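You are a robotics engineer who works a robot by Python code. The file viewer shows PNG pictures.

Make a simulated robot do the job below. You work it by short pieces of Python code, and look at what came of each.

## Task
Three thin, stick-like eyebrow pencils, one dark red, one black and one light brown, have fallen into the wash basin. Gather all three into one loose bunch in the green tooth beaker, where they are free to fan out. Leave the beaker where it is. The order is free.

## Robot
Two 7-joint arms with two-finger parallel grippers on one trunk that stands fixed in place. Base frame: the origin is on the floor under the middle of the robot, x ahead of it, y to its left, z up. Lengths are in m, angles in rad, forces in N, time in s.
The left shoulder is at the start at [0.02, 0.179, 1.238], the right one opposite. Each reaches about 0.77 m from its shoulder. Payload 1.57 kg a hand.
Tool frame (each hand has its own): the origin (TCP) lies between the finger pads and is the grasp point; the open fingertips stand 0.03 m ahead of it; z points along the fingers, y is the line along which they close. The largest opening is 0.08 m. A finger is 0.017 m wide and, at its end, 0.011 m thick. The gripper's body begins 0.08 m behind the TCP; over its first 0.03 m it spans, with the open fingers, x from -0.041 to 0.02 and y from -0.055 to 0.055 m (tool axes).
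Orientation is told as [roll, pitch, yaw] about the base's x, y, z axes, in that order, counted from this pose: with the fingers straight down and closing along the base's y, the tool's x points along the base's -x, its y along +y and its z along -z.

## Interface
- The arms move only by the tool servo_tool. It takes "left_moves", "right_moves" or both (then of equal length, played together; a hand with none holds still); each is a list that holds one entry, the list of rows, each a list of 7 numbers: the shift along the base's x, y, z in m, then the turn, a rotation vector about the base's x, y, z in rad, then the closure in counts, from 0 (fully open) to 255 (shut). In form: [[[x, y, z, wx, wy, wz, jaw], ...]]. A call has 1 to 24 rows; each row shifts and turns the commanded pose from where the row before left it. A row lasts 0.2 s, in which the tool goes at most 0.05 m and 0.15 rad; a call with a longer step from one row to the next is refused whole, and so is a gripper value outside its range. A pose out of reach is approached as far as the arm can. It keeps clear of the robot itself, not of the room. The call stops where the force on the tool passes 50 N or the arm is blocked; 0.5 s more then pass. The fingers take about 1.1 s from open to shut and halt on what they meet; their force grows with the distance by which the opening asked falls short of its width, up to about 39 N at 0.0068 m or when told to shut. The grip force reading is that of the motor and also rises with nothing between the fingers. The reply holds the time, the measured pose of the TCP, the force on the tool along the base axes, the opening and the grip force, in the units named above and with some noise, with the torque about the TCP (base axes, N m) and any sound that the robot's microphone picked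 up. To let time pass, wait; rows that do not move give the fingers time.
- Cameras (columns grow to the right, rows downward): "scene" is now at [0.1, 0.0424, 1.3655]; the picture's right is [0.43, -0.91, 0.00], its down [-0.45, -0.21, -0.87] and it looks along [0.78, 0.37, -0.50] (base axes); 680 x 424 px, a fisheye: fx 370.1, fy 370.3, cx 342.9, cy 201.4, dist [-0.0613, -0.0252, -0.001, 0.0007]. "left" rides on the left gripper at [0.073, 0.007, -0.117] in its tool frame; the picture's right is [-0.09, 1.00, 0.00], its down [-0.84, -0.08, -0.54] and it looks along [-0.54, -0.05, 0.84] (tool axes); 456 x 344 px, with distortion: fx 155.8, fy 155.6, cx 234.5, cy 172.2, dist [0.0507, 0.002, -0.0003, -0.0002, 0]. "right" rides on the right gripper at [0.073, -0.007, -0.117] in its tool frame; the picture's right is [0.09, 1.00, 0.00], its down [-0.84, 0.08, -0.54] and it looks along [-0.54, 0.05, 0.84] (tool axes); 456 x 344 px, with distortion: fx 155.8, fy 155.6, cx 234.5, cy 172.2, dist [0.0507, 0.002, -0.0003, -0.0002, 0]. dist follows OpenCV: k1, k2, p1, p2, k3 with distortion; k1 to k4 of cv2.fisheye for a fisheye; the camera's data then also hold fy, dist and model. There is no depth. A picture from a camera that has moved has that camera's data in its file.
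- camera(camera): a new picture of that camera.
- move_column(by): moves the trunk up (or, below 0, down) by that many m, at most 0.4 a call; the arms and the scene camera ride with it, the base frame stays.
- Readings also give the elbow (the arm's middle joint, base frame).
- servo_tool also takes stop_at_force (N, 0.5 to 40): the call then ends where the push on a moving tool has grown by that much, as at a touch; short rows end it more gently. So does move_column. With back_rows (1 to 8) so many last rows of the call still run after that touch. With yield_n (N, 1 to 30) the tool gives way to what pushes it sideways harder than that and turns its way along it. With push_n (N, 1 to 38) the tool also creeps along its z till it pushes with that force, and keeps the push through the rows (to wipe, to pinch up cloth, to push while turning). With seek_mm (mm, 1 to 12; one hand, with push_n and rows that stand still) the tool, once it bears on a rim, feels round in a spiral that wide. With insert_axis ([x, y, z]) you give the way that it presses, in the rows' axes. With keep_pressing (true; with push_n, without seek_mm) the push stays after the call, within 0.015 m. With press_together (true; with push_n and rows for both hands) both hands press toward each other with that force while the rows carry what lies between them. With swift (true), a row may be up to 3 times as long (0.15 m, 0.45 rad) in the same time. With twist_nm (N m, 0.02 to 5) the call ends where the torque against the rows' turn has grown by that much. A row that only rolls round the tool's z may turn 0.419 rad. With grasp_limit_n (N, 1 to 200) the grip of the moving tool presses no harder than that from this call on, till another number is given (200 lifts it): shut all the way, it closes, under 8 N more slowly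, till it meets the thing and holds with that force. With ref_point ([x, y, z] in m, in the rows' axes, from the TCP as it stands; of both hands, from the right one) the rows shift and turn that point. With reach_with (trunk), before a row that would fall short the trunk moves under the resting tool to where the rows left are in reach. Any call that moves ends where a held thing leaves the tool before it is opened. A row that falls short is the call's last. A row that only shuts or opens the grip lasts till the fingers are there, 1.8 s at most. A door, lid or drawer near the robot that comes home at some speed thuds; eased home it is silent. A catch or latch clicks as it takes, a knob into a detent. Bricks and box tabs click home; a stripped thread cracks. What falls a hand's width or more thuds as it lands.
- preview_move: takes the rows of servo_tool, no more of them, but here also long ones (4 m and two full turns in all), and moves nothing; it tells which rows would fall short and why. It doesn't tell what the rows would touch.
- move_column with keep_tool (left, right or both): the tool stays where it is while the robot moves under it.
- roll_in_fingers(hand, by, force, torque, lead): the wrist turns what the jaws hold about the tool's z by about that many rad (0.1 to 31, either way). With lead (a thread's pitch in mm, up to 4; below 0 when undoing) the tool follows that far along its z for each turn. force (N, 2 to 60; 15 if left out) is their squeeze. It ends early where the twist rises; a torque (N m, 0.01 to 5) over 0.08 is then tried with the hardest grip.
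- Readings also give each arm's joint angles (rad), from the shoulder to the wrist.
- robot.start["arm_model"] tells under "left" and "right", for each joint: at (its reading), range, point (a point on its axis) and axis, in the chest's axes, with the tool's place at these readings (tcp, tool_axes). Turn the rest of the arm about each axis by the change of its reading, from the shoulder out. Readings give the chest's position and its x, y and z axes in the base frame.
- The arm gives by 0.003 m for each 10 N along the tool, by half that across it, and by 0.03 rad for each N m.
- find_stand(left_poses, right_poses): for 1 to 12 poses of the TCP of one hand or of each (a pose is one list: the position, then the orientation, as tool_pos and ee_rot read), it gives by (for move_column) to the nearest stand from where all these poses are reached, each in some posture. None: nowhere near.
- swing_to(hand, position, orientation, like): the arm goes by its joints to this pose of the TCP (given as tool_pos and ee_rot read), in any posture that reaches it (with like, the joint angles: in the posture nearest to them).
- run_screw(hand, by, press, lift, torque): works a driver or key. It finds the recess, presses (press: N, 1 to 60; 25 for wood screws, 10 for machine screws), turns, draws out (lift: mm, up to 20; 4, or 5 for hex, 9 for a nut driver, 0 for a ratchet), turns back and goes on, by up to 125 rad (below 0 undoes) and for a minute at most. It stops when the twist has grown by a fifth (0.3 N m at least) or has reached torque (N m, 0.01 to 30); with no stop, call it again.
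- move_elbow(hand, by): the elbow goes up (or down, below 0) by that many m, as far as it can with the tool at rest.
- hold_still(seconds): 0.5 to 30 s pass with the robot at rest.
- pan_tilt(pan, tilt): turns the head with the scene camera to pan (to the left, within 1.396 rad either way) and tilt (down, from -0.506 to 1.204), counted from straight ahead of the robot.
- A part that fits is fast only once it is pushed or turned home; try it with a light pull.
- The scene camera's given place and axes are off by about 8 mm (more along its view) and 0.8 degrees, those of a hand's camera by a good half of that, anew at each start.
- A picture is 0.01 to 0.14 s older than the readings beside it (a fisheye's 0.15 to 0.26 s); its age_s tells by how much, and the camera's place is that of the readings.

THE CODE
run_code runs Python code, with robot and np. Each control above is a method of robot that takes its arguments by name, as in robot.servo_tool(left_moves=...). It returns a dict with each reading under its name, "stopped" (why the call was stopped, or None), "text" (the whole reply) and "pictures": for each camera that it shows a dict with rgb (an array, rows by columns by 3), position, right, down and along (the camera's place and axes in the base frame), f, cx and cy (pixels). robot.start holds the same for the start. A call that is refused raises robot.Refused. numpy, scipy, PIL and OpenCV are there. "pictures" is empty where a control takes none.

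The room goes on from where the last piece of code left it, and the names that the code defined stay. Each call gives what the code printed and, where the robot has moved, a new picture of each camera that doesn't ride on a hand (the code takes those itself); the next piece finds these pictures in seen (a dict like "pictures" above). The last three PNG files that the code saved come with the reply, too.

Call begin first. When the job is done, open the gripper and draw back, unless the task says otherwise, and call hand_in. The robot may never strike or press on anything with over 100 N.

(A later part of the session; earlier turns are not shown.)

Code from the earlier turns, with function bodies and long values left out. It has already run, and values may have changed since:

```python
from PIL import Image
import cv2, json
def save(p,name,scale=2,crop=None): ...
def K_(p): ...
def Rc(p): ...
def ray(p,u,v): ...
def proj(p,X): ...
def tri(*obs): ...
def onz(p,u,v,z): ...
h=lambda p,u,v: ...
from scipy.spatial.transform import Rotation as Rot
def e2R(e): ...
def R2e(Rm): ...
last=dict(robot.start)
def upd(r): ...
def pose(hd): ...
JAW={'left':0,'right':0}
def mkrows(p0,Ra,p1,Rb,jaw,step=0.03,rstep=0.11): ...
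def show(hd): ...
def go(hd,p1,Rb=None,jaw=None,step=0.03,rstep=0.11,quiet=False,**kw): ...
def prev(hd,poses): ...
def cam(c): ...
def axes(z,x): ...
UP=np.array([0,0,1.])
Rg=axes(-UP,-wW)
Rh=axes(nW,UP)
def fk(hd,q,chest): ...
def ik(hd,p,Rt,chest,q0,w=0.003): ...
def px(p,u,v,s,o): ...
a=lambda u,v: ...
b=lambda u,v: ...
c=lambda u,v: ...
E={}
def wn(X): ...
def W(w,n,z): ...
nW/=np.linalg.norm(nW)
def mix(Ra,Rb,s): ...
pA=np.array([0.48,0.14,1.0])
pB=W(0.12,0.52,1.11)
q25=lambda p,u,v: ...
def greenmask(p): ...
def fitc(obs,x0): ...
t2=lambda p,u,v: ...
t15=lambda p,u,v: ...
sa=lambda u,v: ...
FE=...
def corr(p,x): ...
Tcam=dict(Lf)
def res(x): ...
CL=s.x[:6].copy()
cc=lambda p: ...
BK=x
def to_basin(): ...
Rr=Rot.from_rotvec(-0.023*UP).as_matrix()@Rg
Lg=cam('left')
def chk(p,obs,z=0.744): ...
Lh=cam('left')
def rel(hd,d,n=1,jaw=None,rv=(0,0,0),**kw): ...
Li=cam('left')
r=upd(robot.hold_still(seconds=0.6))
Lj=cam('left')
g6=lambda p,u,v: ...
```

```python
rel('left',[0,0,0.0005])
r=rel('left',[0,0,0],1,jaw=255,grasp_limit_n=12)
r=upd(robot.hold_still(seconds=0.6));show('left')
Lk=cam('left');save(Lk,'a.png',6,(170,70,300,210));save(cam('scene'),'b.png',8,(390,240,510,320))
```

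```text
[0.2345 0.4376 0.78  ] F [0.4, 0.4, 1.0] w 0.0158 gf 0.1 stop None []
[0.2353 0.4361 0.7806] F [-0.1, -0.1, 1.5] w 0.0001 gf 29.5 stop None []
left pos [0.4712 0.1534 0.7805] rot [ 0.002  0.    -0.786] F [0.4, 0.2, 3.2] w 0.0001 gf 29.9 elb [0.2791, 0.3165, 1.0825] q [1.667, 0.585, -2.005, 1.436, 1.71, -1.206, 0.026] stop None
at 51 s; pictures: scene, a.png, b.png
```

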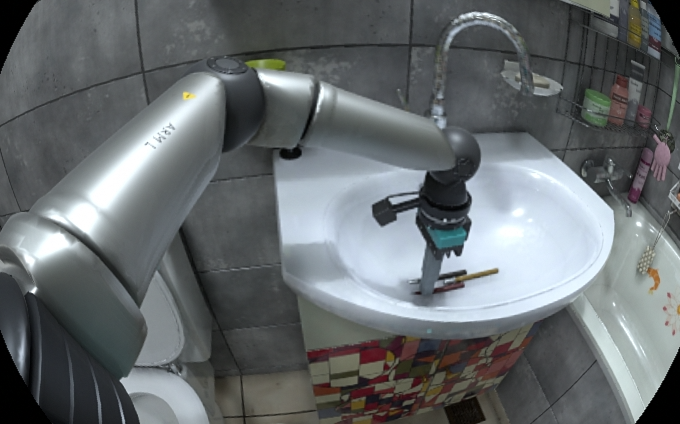

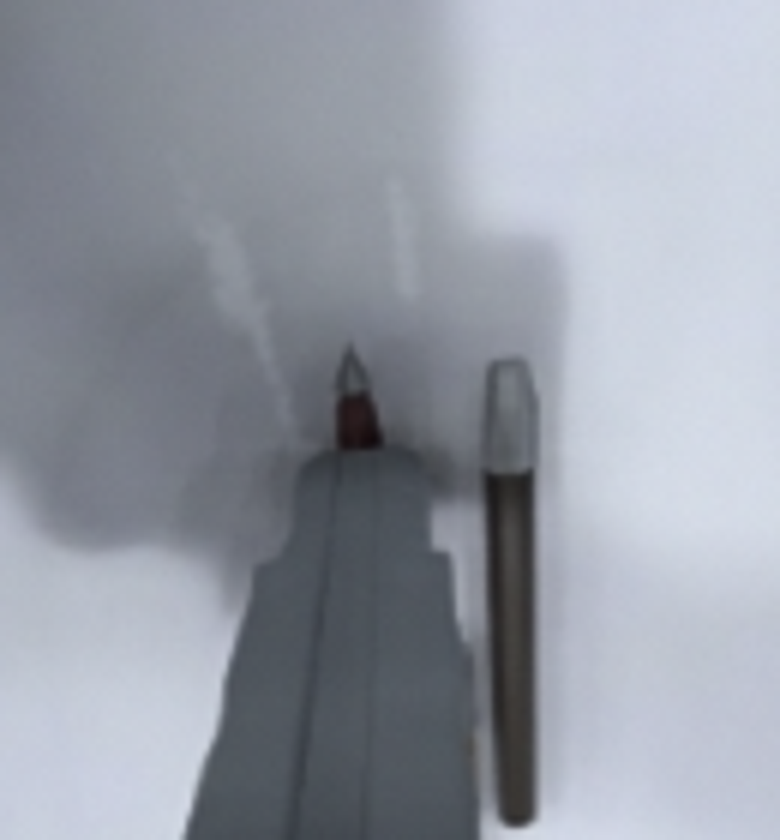

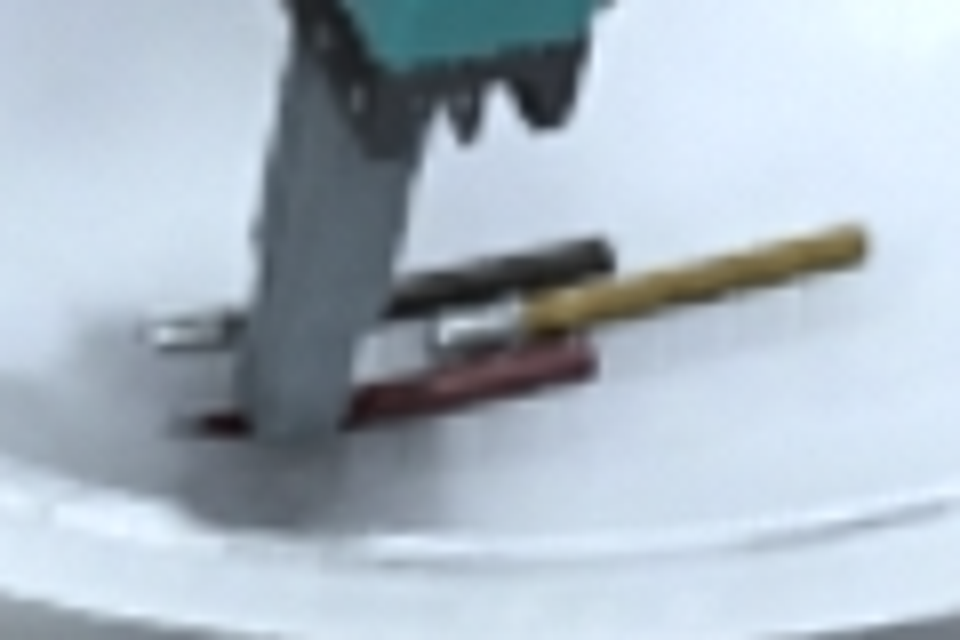

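```python
print(last['left_wrist_torque'])
rel('left',[0,0,0.015],3)
def probe(w,n,z0=0.795,Rm=None,f=3):
    go('left',W(w,n,z0),Rm if Rm is not None else Rr,step=0.015,quiet=True)
    r=rel('left',[0,0,-0.036],24,stop_at_force=f)
    z=last['left_tool_pos'][2]
    rel('left',[0,0,-0.002],2)
    upd(robot.hold_still(seconds=0.8));print('   held',wn(last['left_tool_pos']),last['left_contact_force'],last['left_wrist_torque'])
    p=cam('left')
    go('left',W(w,n,z0),step=0.015,quiet=True)
    return p
p1=probe(0.235,0.488);save(p1,'a.png',6,(170,70,300,210))
p2=probe(0.235,0.412);save(p2,'b.png',6,(170,70,300,210))
```

```text
[0.02, 0.0, -0.01]
[0.234  0.4376 0.7942] F [0.8, -0.4, -0.1] w 0.0001 gf 29.3 stop None []
[0.2368 0.4869 0.7807] F [-0.4, -0.4, 0.7] w 0.0001 gf 28.9 stop stopped in row 13 (left hand): the force on the tool changed by as much as was asked; the commanded pose now lies on the row's line, as far along as the tool got []
[0.2368 0.4869 0.7808] F [-1.0, 0.6, 4.4] w 0.0001 gf 29.8 stop None []
   held [0.2368 0.4869 0.7807] [-0.8, 0.1, 4.9] [0.01, 0.03, 0.02]
[0.2355 0.4114 0.7826] F [-0.3, 0.2, 0.3] w 0.0001 gf 29.4 stop stopped in row 12 (left hand): the force on the tool changed by as much as was asked; the commanded pose now lies on the row's line, as far along as the tool got []
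[0.2355 0.4119 0.7825] F [-0.7, -0.1, 4.5] w 0.0001 gf 29.5 stop None []
   held [0.2355 0.4119 0.7825] [-1.5, -0.3, 3.4] [-0.02, 0.08, 0.0]
at 65 s; pictures: scene, a.png, b.png
```

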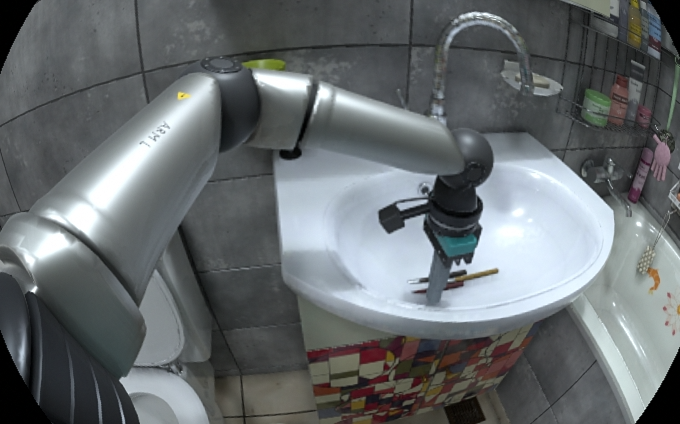

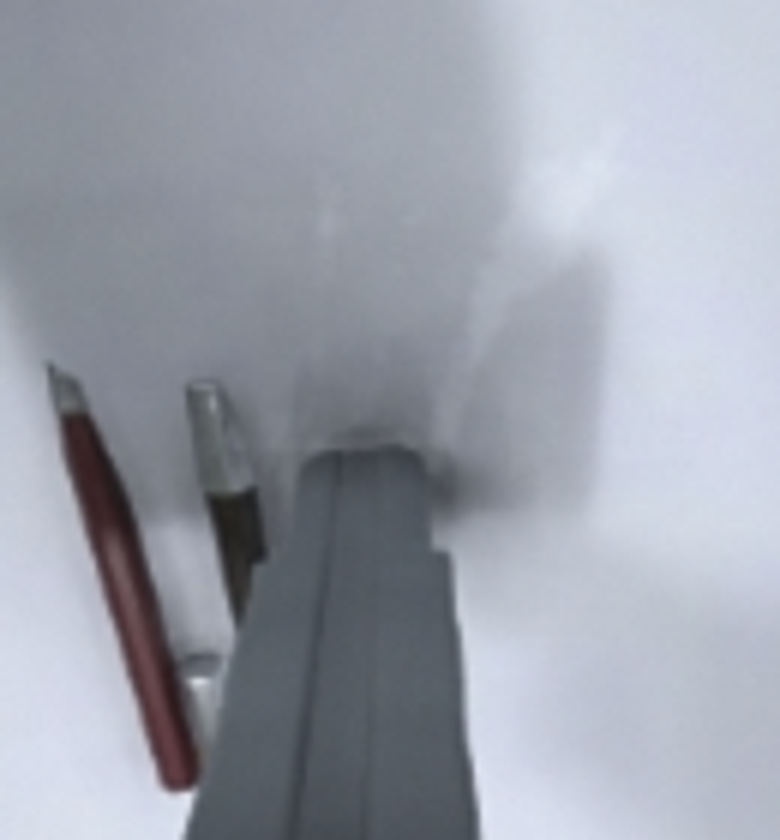

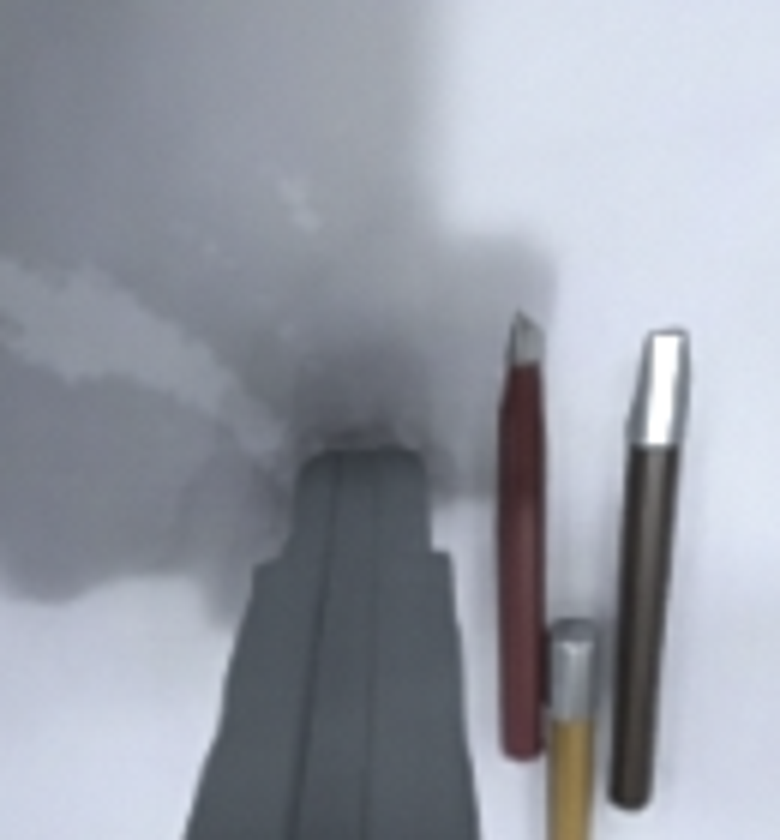

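```python
for nm,o in [('red tip',[g6(p1,49,362),g6(p2,520,310)]),('red band',[g6(p1,74,414),g6(p2,526,364)]),('red end',[g6(p1,179,787),g6(p2,522,756)]),('blk tip',[g6(p1,203,382),g6(p2,668,332)]),('blk band',[g6(p1,232,491),g6(p2,654,445)])]:
    X,e=tri(*o);print(nm,wn(X),e)
# fingertip depth from its known travel
Tc=corr(Tcam,CL)
def sh(dy):
    q=dict(Tc);q['position']=Tc['position']+np.array([0,dy,0]);return q
print(tri((sh(0.04),)+c(253,492)[1:],(sh(-0.04),)+c(652,461)[1:],(sh(0.0079),)+px(Lh,313,457,6,(170,70))[1:],(sh(-0.0079),)+px(Lh,413,446,6,(170,70))[1:]))
print(tri((sh(0.04),)+c(118,590)[1:],(sh(0.0079),)+px(Lh,190,571,6,(170,70))[1:],(sh(0),)+px(Lk,254,566,6,(170,70))[1:]))
save(p2,'a.png',12,(210,115,290,185))
```

```text
red tip [0.2079 0.4396 0.7489] [0.0001, 0.0001]
red band [0.2172 0.4405 0.7476] [0.0002, 0.0002]
red end [0.3046 0.4371 0.7459] [0.0002, 0.0002]
blk tip [0.2143 0.4631 0.7475] [0.0, 0.0]
blk band [0.2357 0.4629 0.7436] [0.0003, 0.0003]
(array([0.0085, 0.0006, 0.0279]), [0.0002, 0.0004, 0.0003, 0.0008])
(array([ 0.0083, -0.0135, -0.0074]), [0.0001, 0.0005, 0.0004])
at 65 s; pictures: a.png
```

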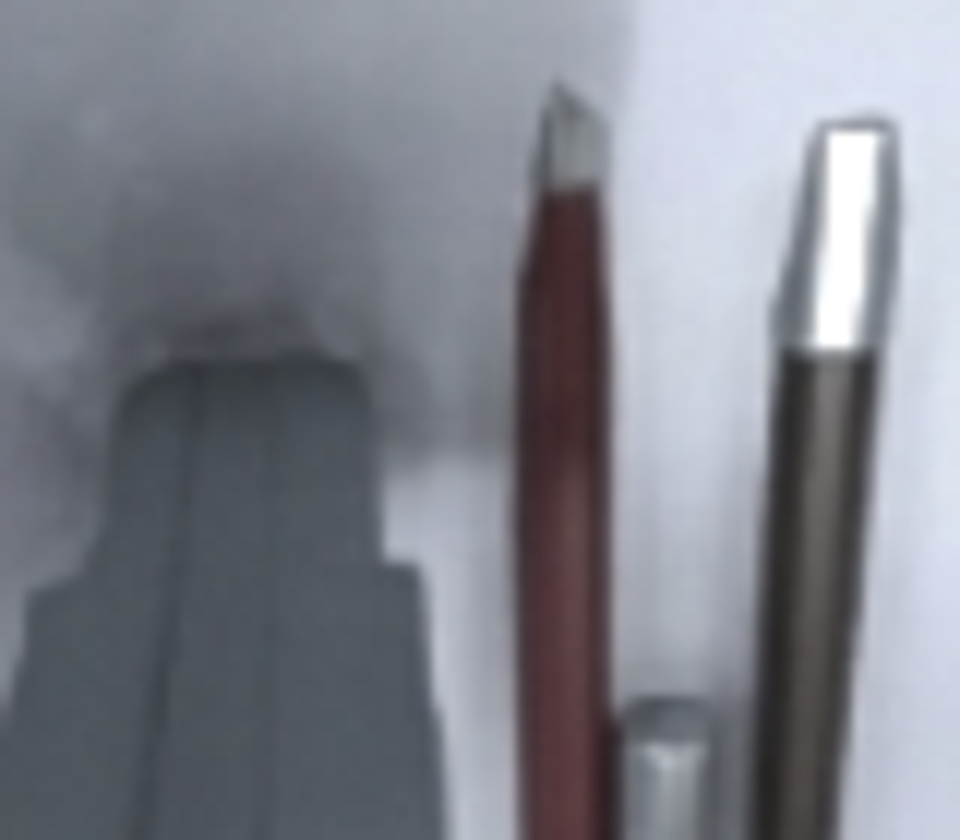

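```python
def probe2(w,n,z0=0.79,Rm=None,f=2.5):
    go('left',W(w,n,z0),Rm if Rm is not None else Rr,step=0.015,quiet=True)
    r=rel('left',[0,0,-0.03],24,stop_at_force=f)
    go('left',W(w,n,z0),step=0.015,quiet=True)
for w,n in[(0.265,0.415),(0.295,0.412),(0.33,0.42),(0.36,0.422),(0.402,0.446),(0.36,0.47),(0.338,0.468),(0.295,0.483),(0.265,0.484),(0.195,0.452)]:
    probe2(w,n)
save(cam('left'),'a.png',6,(170,70,300,210))
```

```text
[0.2659 0.4142 0.7791] F [0.5, 0.3, -0.2] w 0.0001 gf 29.5 stop stopped in row 11 (left hand): the force on the tool changed by as much as was asked; the commanded pose now lies on the row's line, as far along as the tool got []
[0.2963 0.4117 0.7784] F [0.6, 0.8, 0.7] w 0.0001 gf 30.0 stop stopped in row 13 (left hand): the force on the tool changed by as much as was asked; the commanded pose now lies on the row's line, as far along as the tool got []
[0.3291 0.4193 0.7707] F [0.1, 0.7, 0.7] w 0.0001 gf 29.3 stop stopped in row 20 (left hand): the force on the tool changed by as much as was asked; the commanded pose now lies on the row's line, as far along as the tool got []
[0.359  0.4232 0.7707] F [0.3, -0.4, 1.1] w 0.0001 gf 29.7 stop stopped in row 19 (left hand): the force on the tool changed by as much as was asked; the commanded pose now lies on the row's line, as far along as the tool got []
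[0.3675 0.4267 0.7702] F [-0.2, 0.0, -0.7] w 0.0001 gf 29.3 stop stopped in row 20 (left hand): the force on the tool changed by as much as was asked; the commanded pose now lies on the row's line, as far along as the tool got []
[0.3665 0.4292 0.7707] F [0.2, 0.6, 0.7] w 0.0001 gf 29.2 stop stopped in row 6 (left hand): the force on the tool changed by as much as was asked; the commanded pose now lies on the row's line, as far along as the tool got []
[0.3368 0.4686 0.7803] F [0.2, -0.1, 0.7] w 0.0001 gf 29.4 stop stopped in row 11 (left hand): the force on the tool changed by as much as was asked; the commanded pose now lies on the row's line, as far along as the tool got []
[0.2948 0.4836 0.7702] F [-0.4, 0.3, 0.2] w 0.0001 gf 29.4 stop stopped in row 20 (left hand): the force on the tool changed by as much as was asked; the commanded pose now lies on the row's line, as far along as the tool got []
[0.266  0.4858 0.7708] F [-0.4, 0.0, 0.1] w 0.0001 gf 29.6 stop stopped in row 19 (left hand): the force on the tool changed by as much as was asked; the commanded pose now lies on the row's line, as far along as the tool got []
[0.1943 0.4541 0.7863] F [-0.1, -0.3, 0.4] w 0.0001 gf 29.3 stop stopped in row 6 (left hand): the force on the tool changed by as much as was asked; the commanded pose now lies on the row's line, as far along as the tool got []
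at 115 s; pictures: scene, a.png
```

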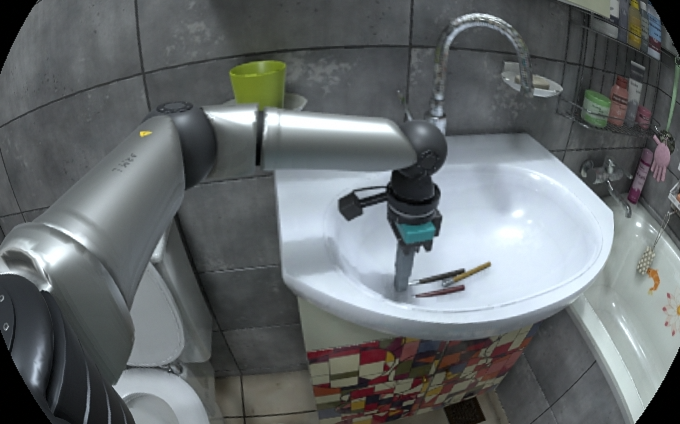

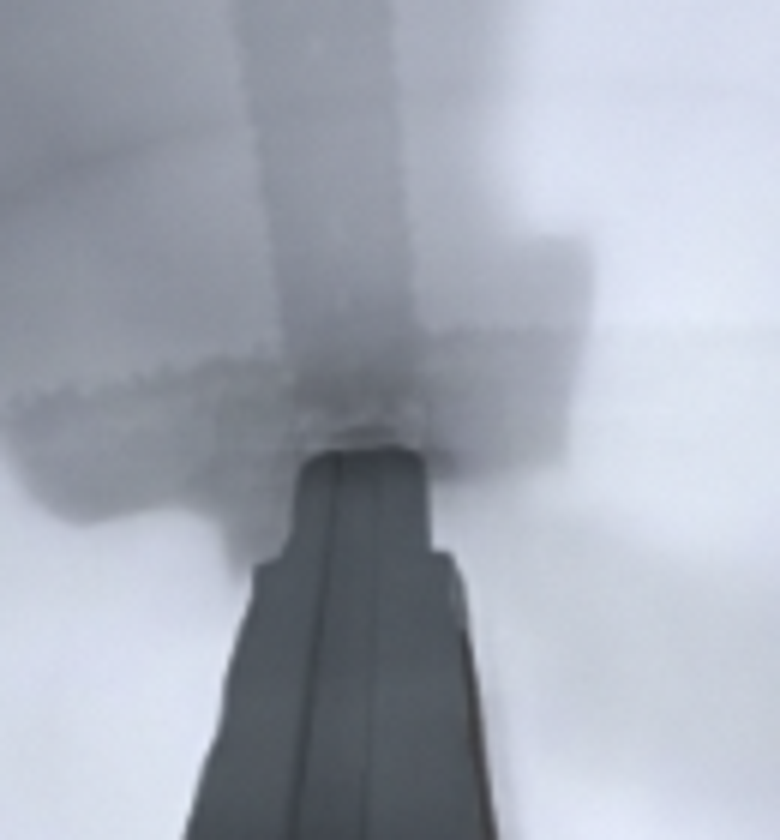

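```python
go('left',W(0.26,0.45,0.83),Rg,quiet=True)
go('left',W(0.29,0.41,0.83),Rg,jaw=0);upd(robot.hold_still(seconds=0.5));Ma=cam('left')
go('left',W(0.29,0.475,0.83),Rg);upd(robot.hold_still(seconds=0.5));Mb=cam('left')
save(Ma,'a.png',6,(170,50,330,210));save(Mb,'b.png',6,(140,50,300,210))
```

```text
left pos [0.4936 0.0987 0.8277] rot [ 0.002 -0.002 -0.758] F [0.2, -0.4, 0.8] w 0.0595 gf 1.7 elb [0.293, 0.2817, 1.0557] q [1.517, 0.45, -1.6, 1.299, 1.534, -1.504, 0.093] stop None
left pos [0.539  0.1413 0.8301] rot [ 0.001  0.005 -0.762] F [1.0, -0.9, 0.1] w 0.0801 gf 0.0 elb [0.2974, 0.263, 1.0548] q [1.513, 0.398, -1.58, 0.983, 1.541, -1.52, -0.176] stop None
at 119 s; pictures: scene, a.png, b.png
```

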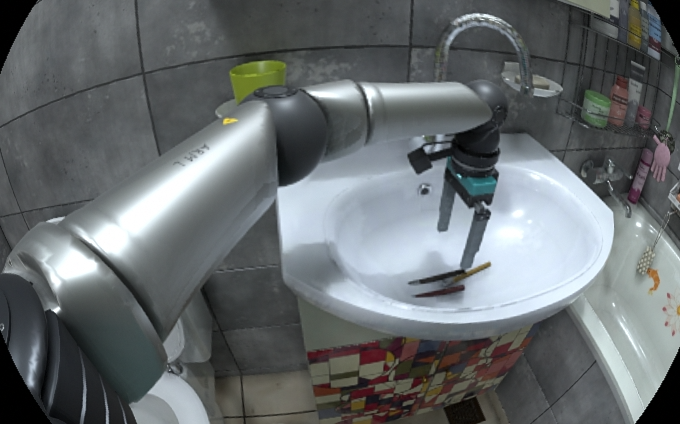

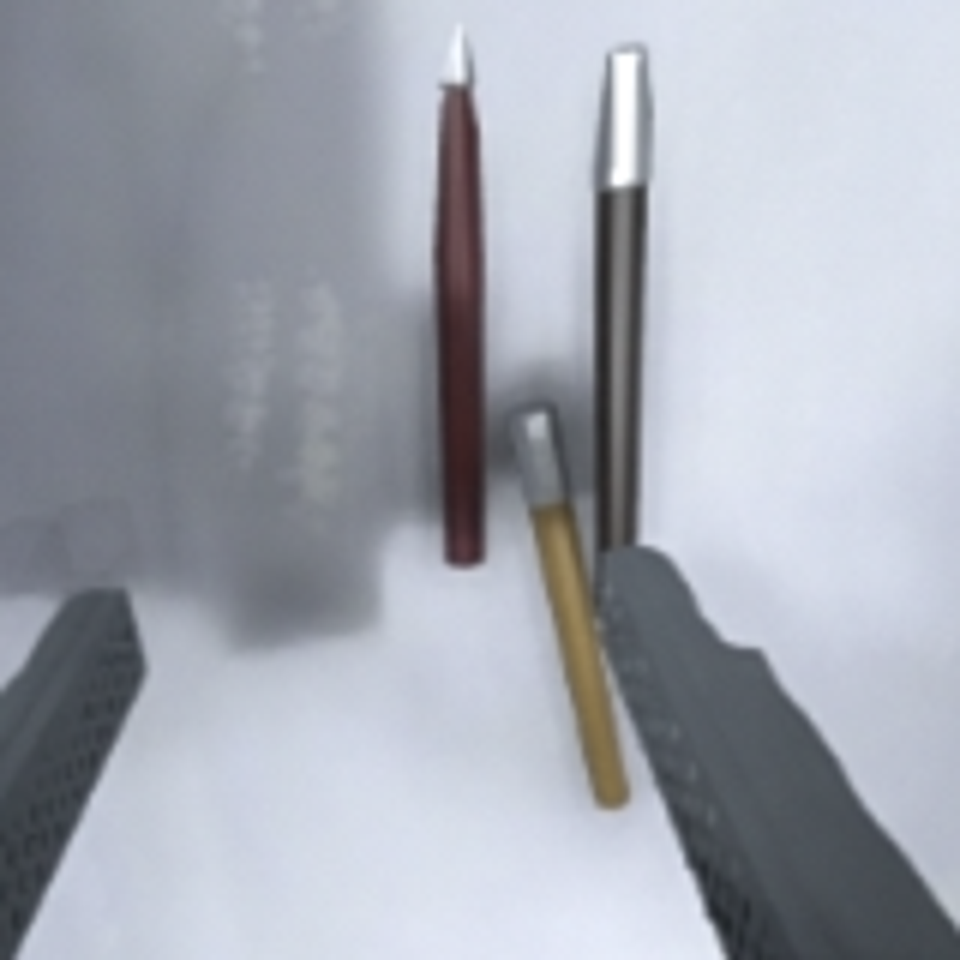

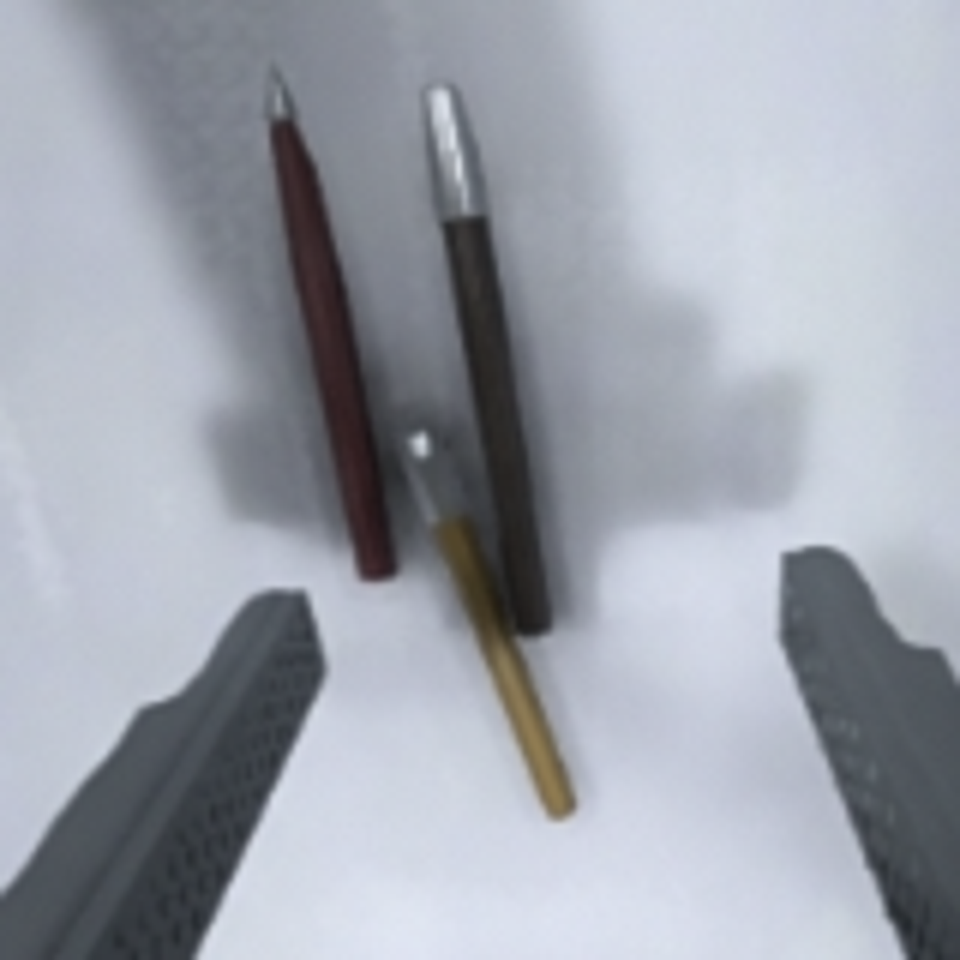

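```python
ma=lambda u,v:px(cc(Ma),u,v,6,(170,50));mb=lambda u,v:px(cc(Mb),u,v,6,(140,50))
for nm,A_,B_ in[('red tip',(460,21),(273,63)),('red band',(457,87),(284,121)),('red end',(465,563),(378,577)),
  ('blk tip',(627,47),(439,84)),('blk band',(622,187),(465,219)),('brn tip',(533,406),(415,428)),('brn band',(551,507),(454,521)),('brn end',(612,805),(562,815))]:
    X,e=tri(ma(*A_),mb(*B_));E[nm]=X;print(nm,wn(X),e)
_,u,v=mb(535,632);print('blk end',wn(onz(cc(Mb),u,v,0.744)))
print(robot.find_stand(left_poses=[list(W(0.37,0.465,0.77))+list(R2e(Rg))])['text'])
```

```text
red tip [0.2091 0.4333 0.7428] [0.0003, 0.0003]
red band [0.2176 0.4325 0.7411] [0.0006, 0.0006]
red end [0.3079 0.4302 0.739 ] [0.0009, 0.0009]
blk tip [0.2148 0.4618 0.7425] [0.0008, 0.0008]
blk band [0.2355 0.4629 0.7393] [0.0006, 0.0006]
brn tip [0.2732 0.446  0.741 ] [0.0006, 0.0006]
brn band [0.2964 0.4504 0.7378] [0.0011, 0.0011]
brn end [0.3837 0.4676 0.7393] [0.0007, 0.0007]
blk end [0.3225 0.4669 0.744 ]
by: None
at 119 s; pictures: scene
```

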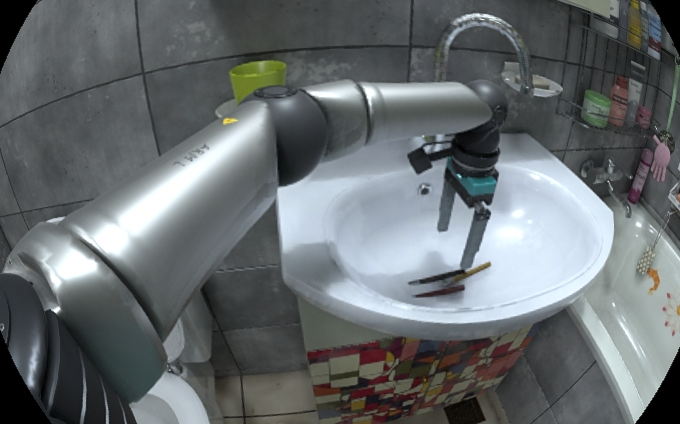

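```python
Rk=Rot.from_rotvec(0.035*UP).as_matrix()@Rg
go('left',W(0.257,0.4635,0.81),Rk,jaw=198,step=0.015)
go('left',W(0.257,0.4635,0.787),Rk,step=0.01);upd(robot.hold_still(seconds=0.5));print(wn(last['left_tool_pos']))
Mc=cam('left');save(Mc,'a.png',6,(170,70,300,210))
```

```text
left pos [0.5042 0.1603 0.8107] rot [ 0.006 -0.004 -0.723] F [0.7, -0.1, 0.5] w 0.0646 gf 0.0 elb [0.2782, 0.3108, 1.05] q [1.508, 0.56, -1.641, 1.258, 1.548, -1.454, -0.021] stop None
left pos [0.5049 0.1584 0.7863] rot [-0.002  0.    -0.728] F [0.3, -0.5, 0.7] w 0.0442 gf 0.1 elb [0.282, 0.3041, 1.0371] q [1.461, 0.539, -1.644, 1.216, 1.531, -1.415, -0.044] stop None
[0.2569 0.4629 0.7862]
at 123 s; pictures: scene, a.png
```

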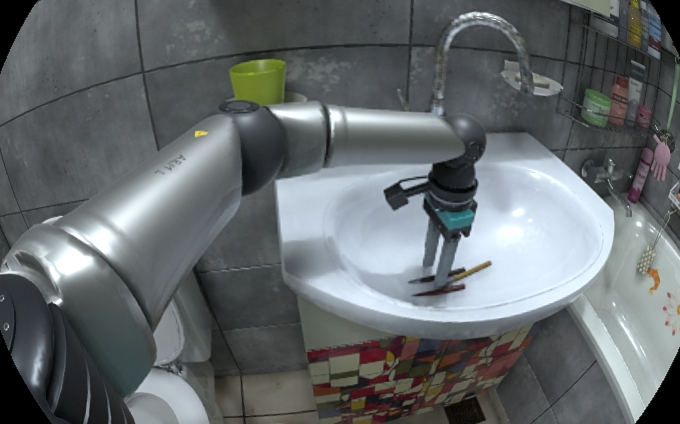

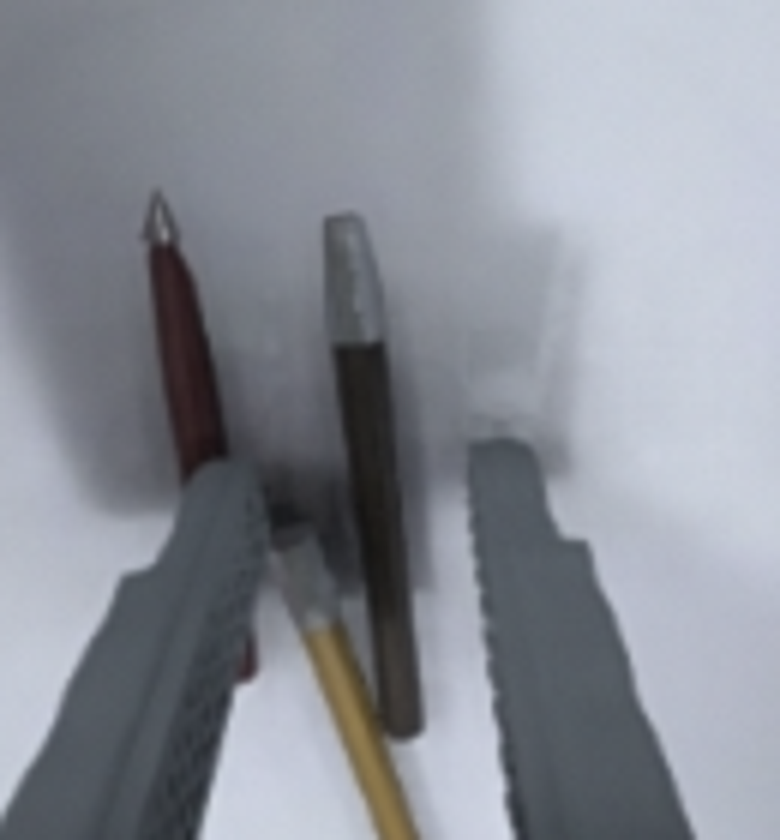

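```python
rel('left',[0,0,0],1);upd(robot.hold_still(seconds=1.0));show('left')
if abs(last['left_grip_width']-0.018)<0.002:
    r=rel('left',[0,0,-0.022],18,stop_at_force=2.5)
Md=cam('left');save(Md,'a.png',6,(170,70,300,210))
```

```text
[0.2568 0.4628 0.7862] F [0.2, 0.2, 0.9] w 0.0201 gf 0.0 stop None []
left pos [0.5052 0.158  0.7862] rot [-0.002  0.    -0.73 ] F [0.0, -0.6, -0.6] w 0.0186 gf 0.1 elb [0.282, 0.3041, 1.0371] q [1.461, 0.536, -1.642, 1.213, 1.531, -1.417, -0.045] stop None
[0.258  0.463  0.7704] F [-0.8, 0.8, 0.8] w 0.0185 gf 0.0 stop stopped in row 16 (left hand): the force on the tool changed by as much as was asked; the commanded pose now lies on the row's line, as far along as the tool got []
at 128 s; pictures: scene, a.png
```

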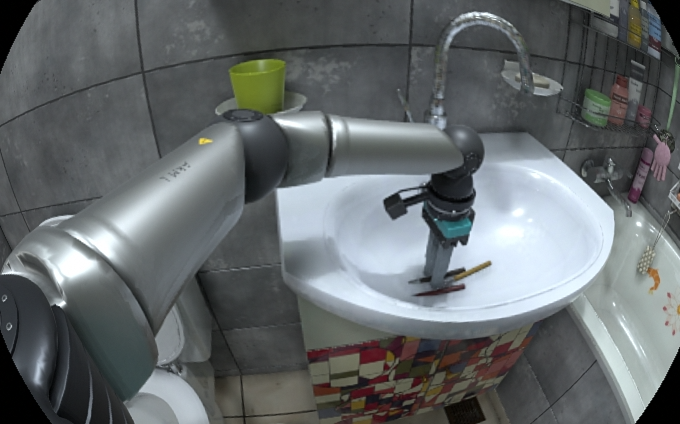

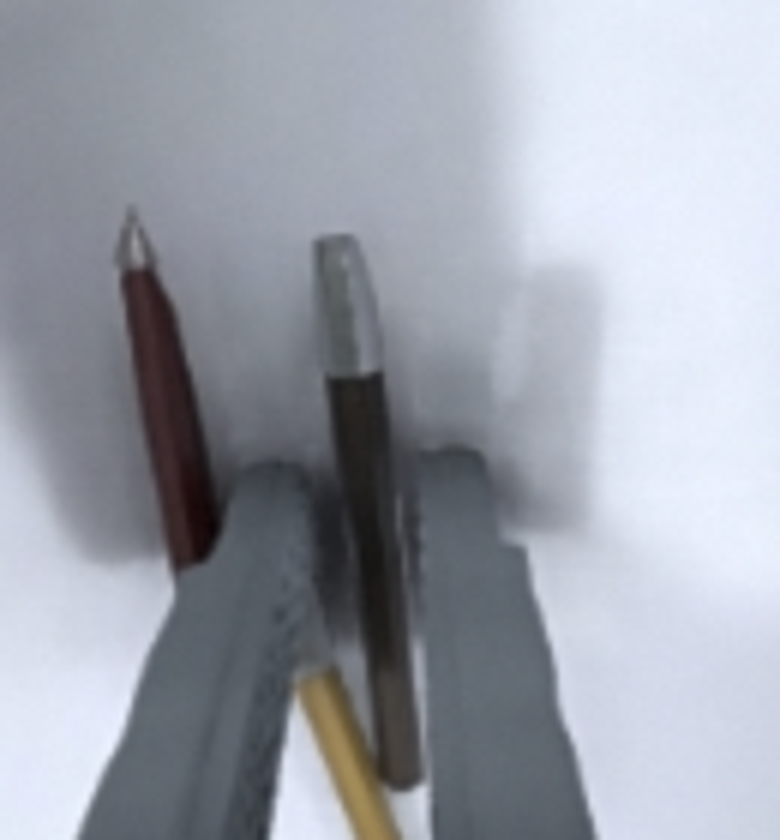

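```python
rel('left',[0,0,0.0007])
rel('left',[0,0,0],1,jaw=255,grasp_limit_n=12)
upd(robot.hold_still(seconds=0.6));show('left')
if last['left_grip_width']>0.003:
    rel('left',[0,0,0.012],4); rel('left',[0,0,0.04],4)
Me=cam('left');save(Me,'a.png',6,(170,70,300,210));save(cam('scene'),'b.png',6,(370,200,530,320))
```

```text
[0.258  0.4629 0.7707] F [0.2, -0.1, 0.8] w 0.0186 gf 0.0 stop None []
[0.258  0.4629 0.7709] F [-0.3, -0.1, -0.5] w 0.0091 gf 22.1 stop None []
left pos [0.5061 0.1571 0.7709] rot [-0.002  0.    -0.728] F [0.5, -0.4, -0.5] w 0.0091 gf 21.7 elb [0.2839, 0.3031, 1.032] q [1.431, 0.527, -1.644, 1.196, 1.513, -1.393, -0.052] stop None
[0.2576 0.4629 0.7831] F [0.1, 0.1, 0.4] w 0.0091 gf 22.6 stop None []
[0.2574 0.4636 0.8229] F [-0.6, -0.1, 0.2] w 0.0091 gf 22.1 stop None []
at 133 s; pictures: scene, a.png, b.png
```

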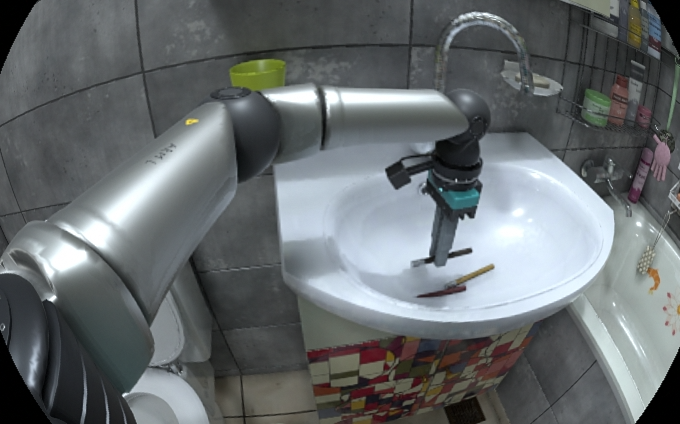

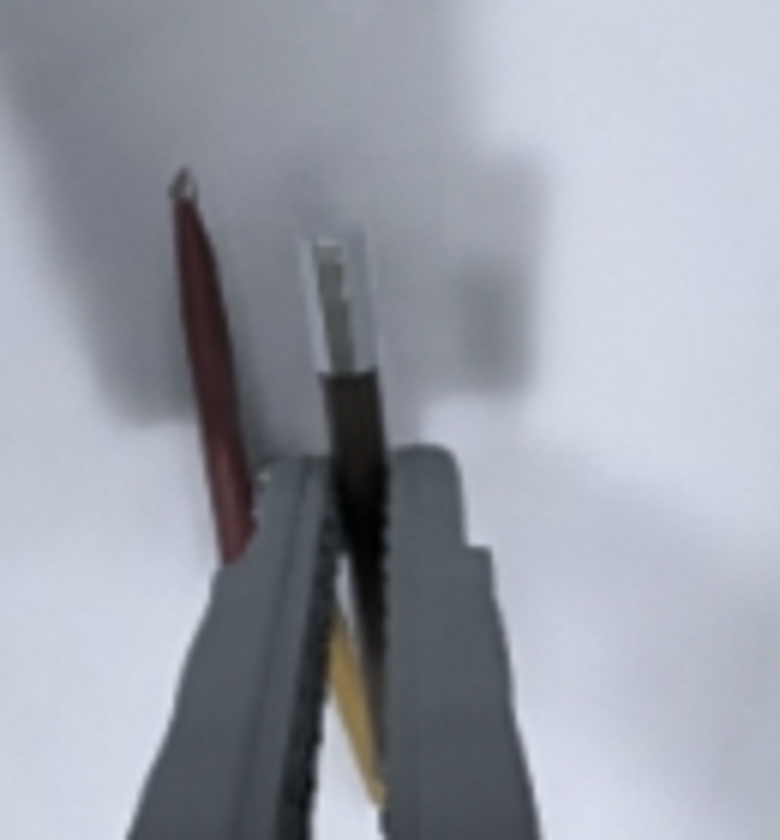

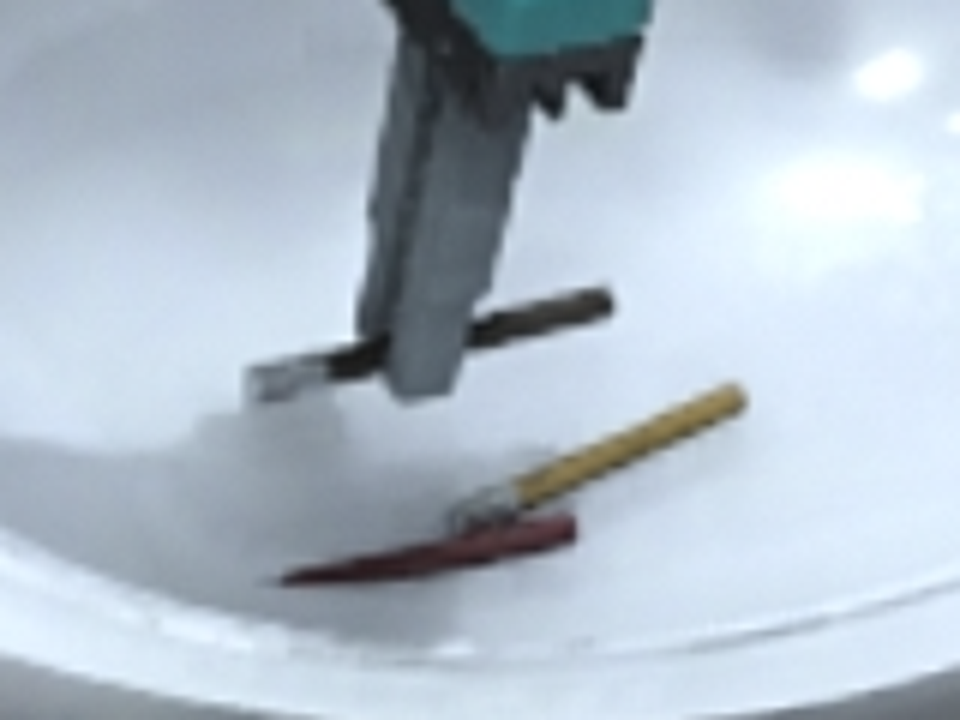

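```python
def Rp(deg):
    t=np.radians(deg);return axes(nW*np.cos(t)-UP*np.sin(t),UP)
def G2T(G,Rm): return np.array(G)-0.026*Rm[:,2]
prev('left',[(pA,Rg),(pB,Rh),(W(0.05,0.56,1.135),Rh),(G2T(W(0.018,0.675,1.135),Rh),Rh),(G2T(W(0.018,0.69,1.046),Rp(25)),Rp(25))])
def to_beaker(z=1.135):
    for p_,R_ in[(pA,Rg),(pB,Rh),(W(0.04,0.565,z),Rh)]:
        r=go('left',p_,R_,step=0.025,rstep=0.09)
        if r['stopped']: return
to_beaker()
upd(robot.hold_still(seconds=0.5));Mf=cam('left');save(Mf,'a.png',2.5)
```

```text
10 every row is in reach
left pos [0.4784 0.1407 1.0004] rot [-0.007  0.004 -0.762] F [0.1, 1.4, 0.1] w 0.0091 gf 22.2 elb [0.2772, 0.3014, 1.1351] q [1.813, 0.529, -1.473, 1.279, 1.721, -1.845, 0.019] stop None
left pos [0.4459 0.294  1.1093] rot [ 0.841  1.566 -1.495] F [1.1, -0.2, -1.0] w 0.0091 gf 22.1 elb [0.1812, 0.3291, 1.2658] q [2.55, 0.59, -2.566, 2.281, 0.723, -1.836, -0.876] stop None
left pos [0.418  0.3813 1.1338] rot [-2.384  1.569  1.565] F [-0.2, -0.2, -0.2] w 0.0091 gf 22.2 elb [0.1021, 0.4312, 1.1869] q [2.698, 1.105, -2.58, 2.36, 0.398, -1.775, -1.326] stop None
at 142 s; pictures: scene, a.png
```

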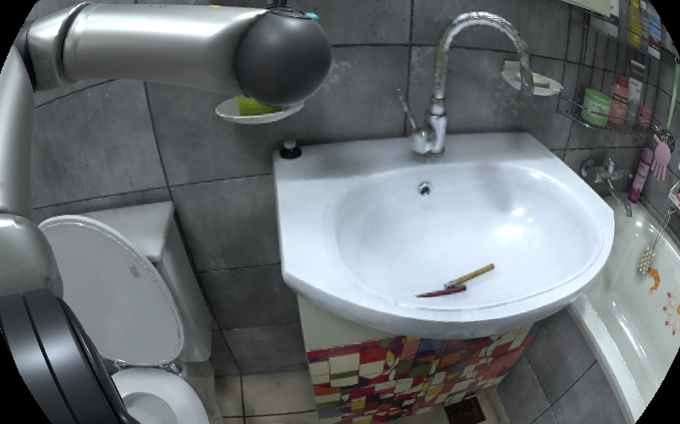

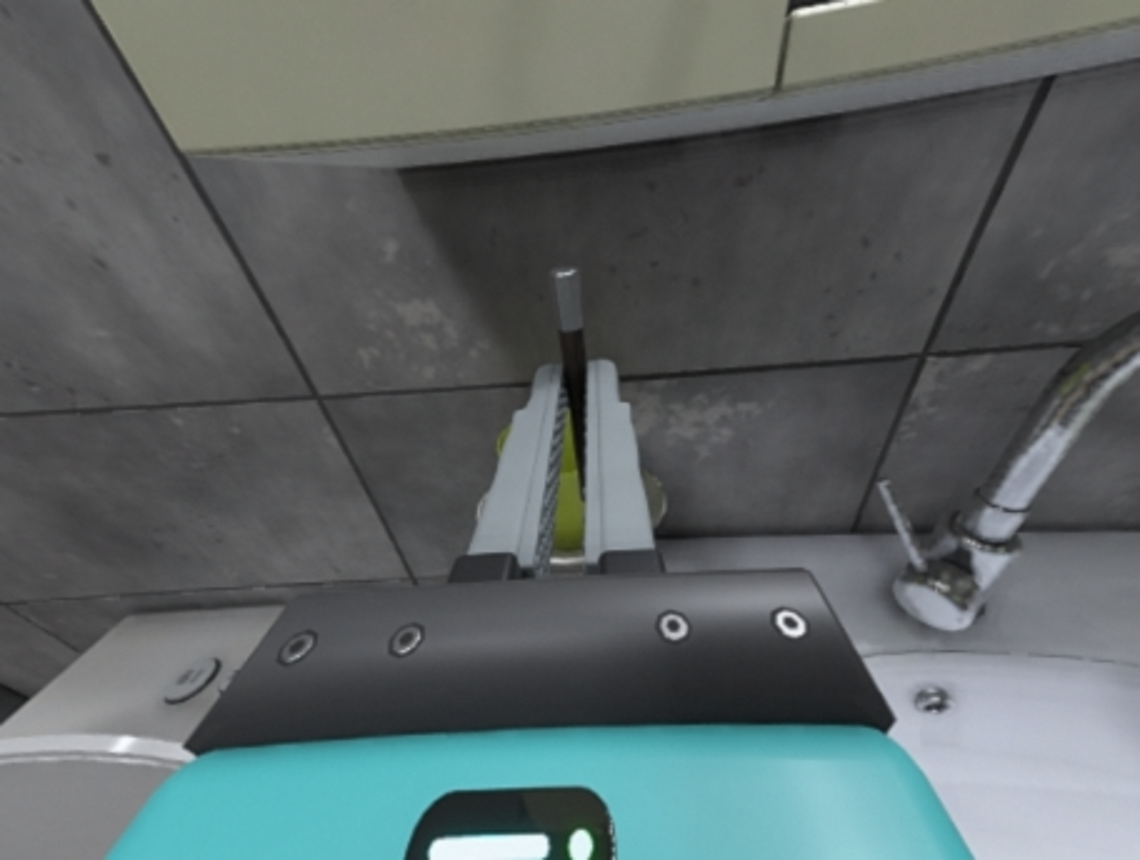

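```python
def overlay(p,name,s=4,crop=(140,80,330,260),extra=None):
    im=np.array(Image.fromarray(p['rgb']).crop(crop).resize(((crop[2]-crop[0])*s,(crop[3]-crop[1])*s),Image.BICUBIC))
    th=np.linspace(0,2*np.pi,48);C=np.c_[BK[0]+BK[3]*np.cos(th),BK[1]+BK[3]*np.sin(th),BK[2]+0*th]
    for u,v in (proj(cc(p),C)-crop[:2]+.5)*s: cv2.circle(im,(int(u),int(v)),1,(255,0,0),-1)
    if extra is not None:
        for u,v in (proj(cc(p),extra)-crop[:2]+.5)*s: cv2.circle(im,(int(u),int(v)),3,(0,255,255),1)
    Image.fromarray(im).save(name)
def pen(top,bot):
    p,Rm=pose('left');return np.array([p+Rm@[top,0,0.026],p+Rm@[-bot,0,0.026]])
go('left',G2T(W(0.018,0.675,1.135),Rh),Rh,step=0.012,stop_at_force=4)
upd(robot.hold_still(seconds=0.5));Mg=cam('left');overlay(Mg,'a.png',extra=pen(0.043,0.066))
Sg=cam('scene');overlay(Sg,'b.png',5,(180,0,340,140),pen(0.043,0.066));print([wn(x) for x in pen(0.043,0.066)])
```

```text
left pos [0.4619 0.4572 1.1385] rot [ 0.448  1.565 -1.885] F [-0.1, 0.8, 0.1] w 0.0091 gf 21.3 elb [0.0925, 0.4551, 1.1341] q [2.494, 1.312, -2.361, 2.093, 0.241, -1.503, -1.566] stop None
[array([0.0196, 0.6768, 1.1792]), array([0.0198, 0.6762, 1.0702])]
at 146 s; pictures: scene, a.png, b.png
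```

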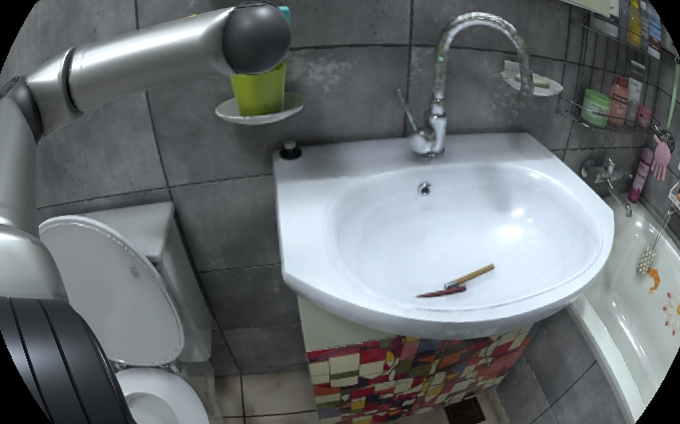

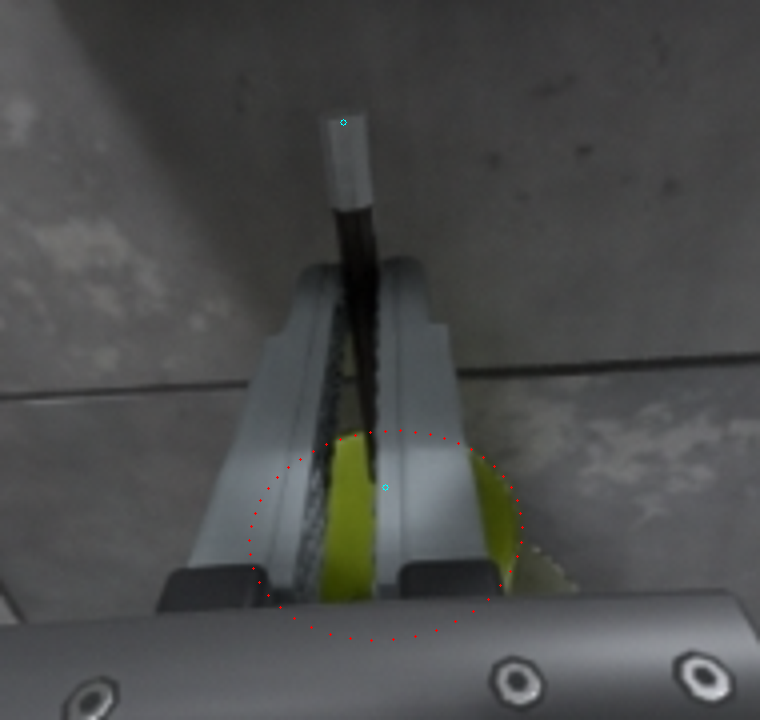

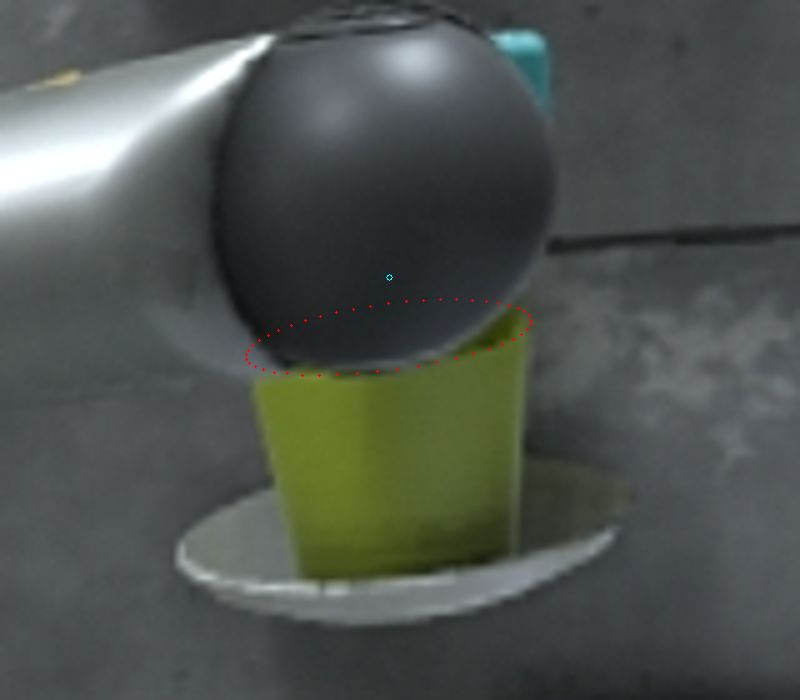

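```python
def lower_in(w,zf=1.046,th=25,nG=0.69):
    for G,t in[(W(w,0.678,1.10),5),(W(w,nG-0.002,1.07),th),(W(w,nG,zf),th)]:
        r=go('left',G2T(G,Rp(t)),Rp(t),step=0.005,rstep=0.04,stop_at_force=2.5,quiet=True)
        p,Rm=pose('left');print('G',wn(p+0.026*Rm[:,2]),last['left_contact_force'],last['left_grip_width'],last['left_joint angles'],r['stopped'])
        if r['stopped']: return
lower_in(0.024)
upd(robot.hold_still(seconds=0.5));show('left');Mg=cam('left');overlay(Mg,'a.png',extra=pen(0.043,0.066))
Sg=cam('scene');overlay(Sg,'b.png',5,(180,0,340,140),pen(0.043,0.066));print([wn(x) for x in pen(0.043,0.066)])
```

```text
G [0.0229 0.6767 1.1008] [0.4, -0.2, 0.1] 0.0091 [2.276, 1.335, -2.18, 2.091, 0.258, -1.517, -1.569] None
G [0.0236 0.6873 1.0695] [0.2, -0.2, -0.2] 0.0091 [2.307, 1.283, -2.089, 1.911, 0.709, -1.468, -1.749] None
G [0.0244 0.6902 1.0477] [-0.5, -0.3, -0.6] 0.0091 [2.255, 1.293, -2.107, 1.925, 0.658, -1.445, -1.705] None
left pos [0.4779 0.4658 1.0589] rot [-0.017  1.133 -2.345] F [-0.2, -0.2, -0.6] w 0.0091 gf 22.2 elb [0.1121, 0.4541, 1.1227] q [2.255, 1.293, -2.107, 1.923, 0.66, -1.443, -1.705] stop None
[array([0.0247, 0.7087, 1.0868]), array([0.0241, 0.6625, 0.9881])]
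at 153 s; pictures: scene, a.png, b.png
```

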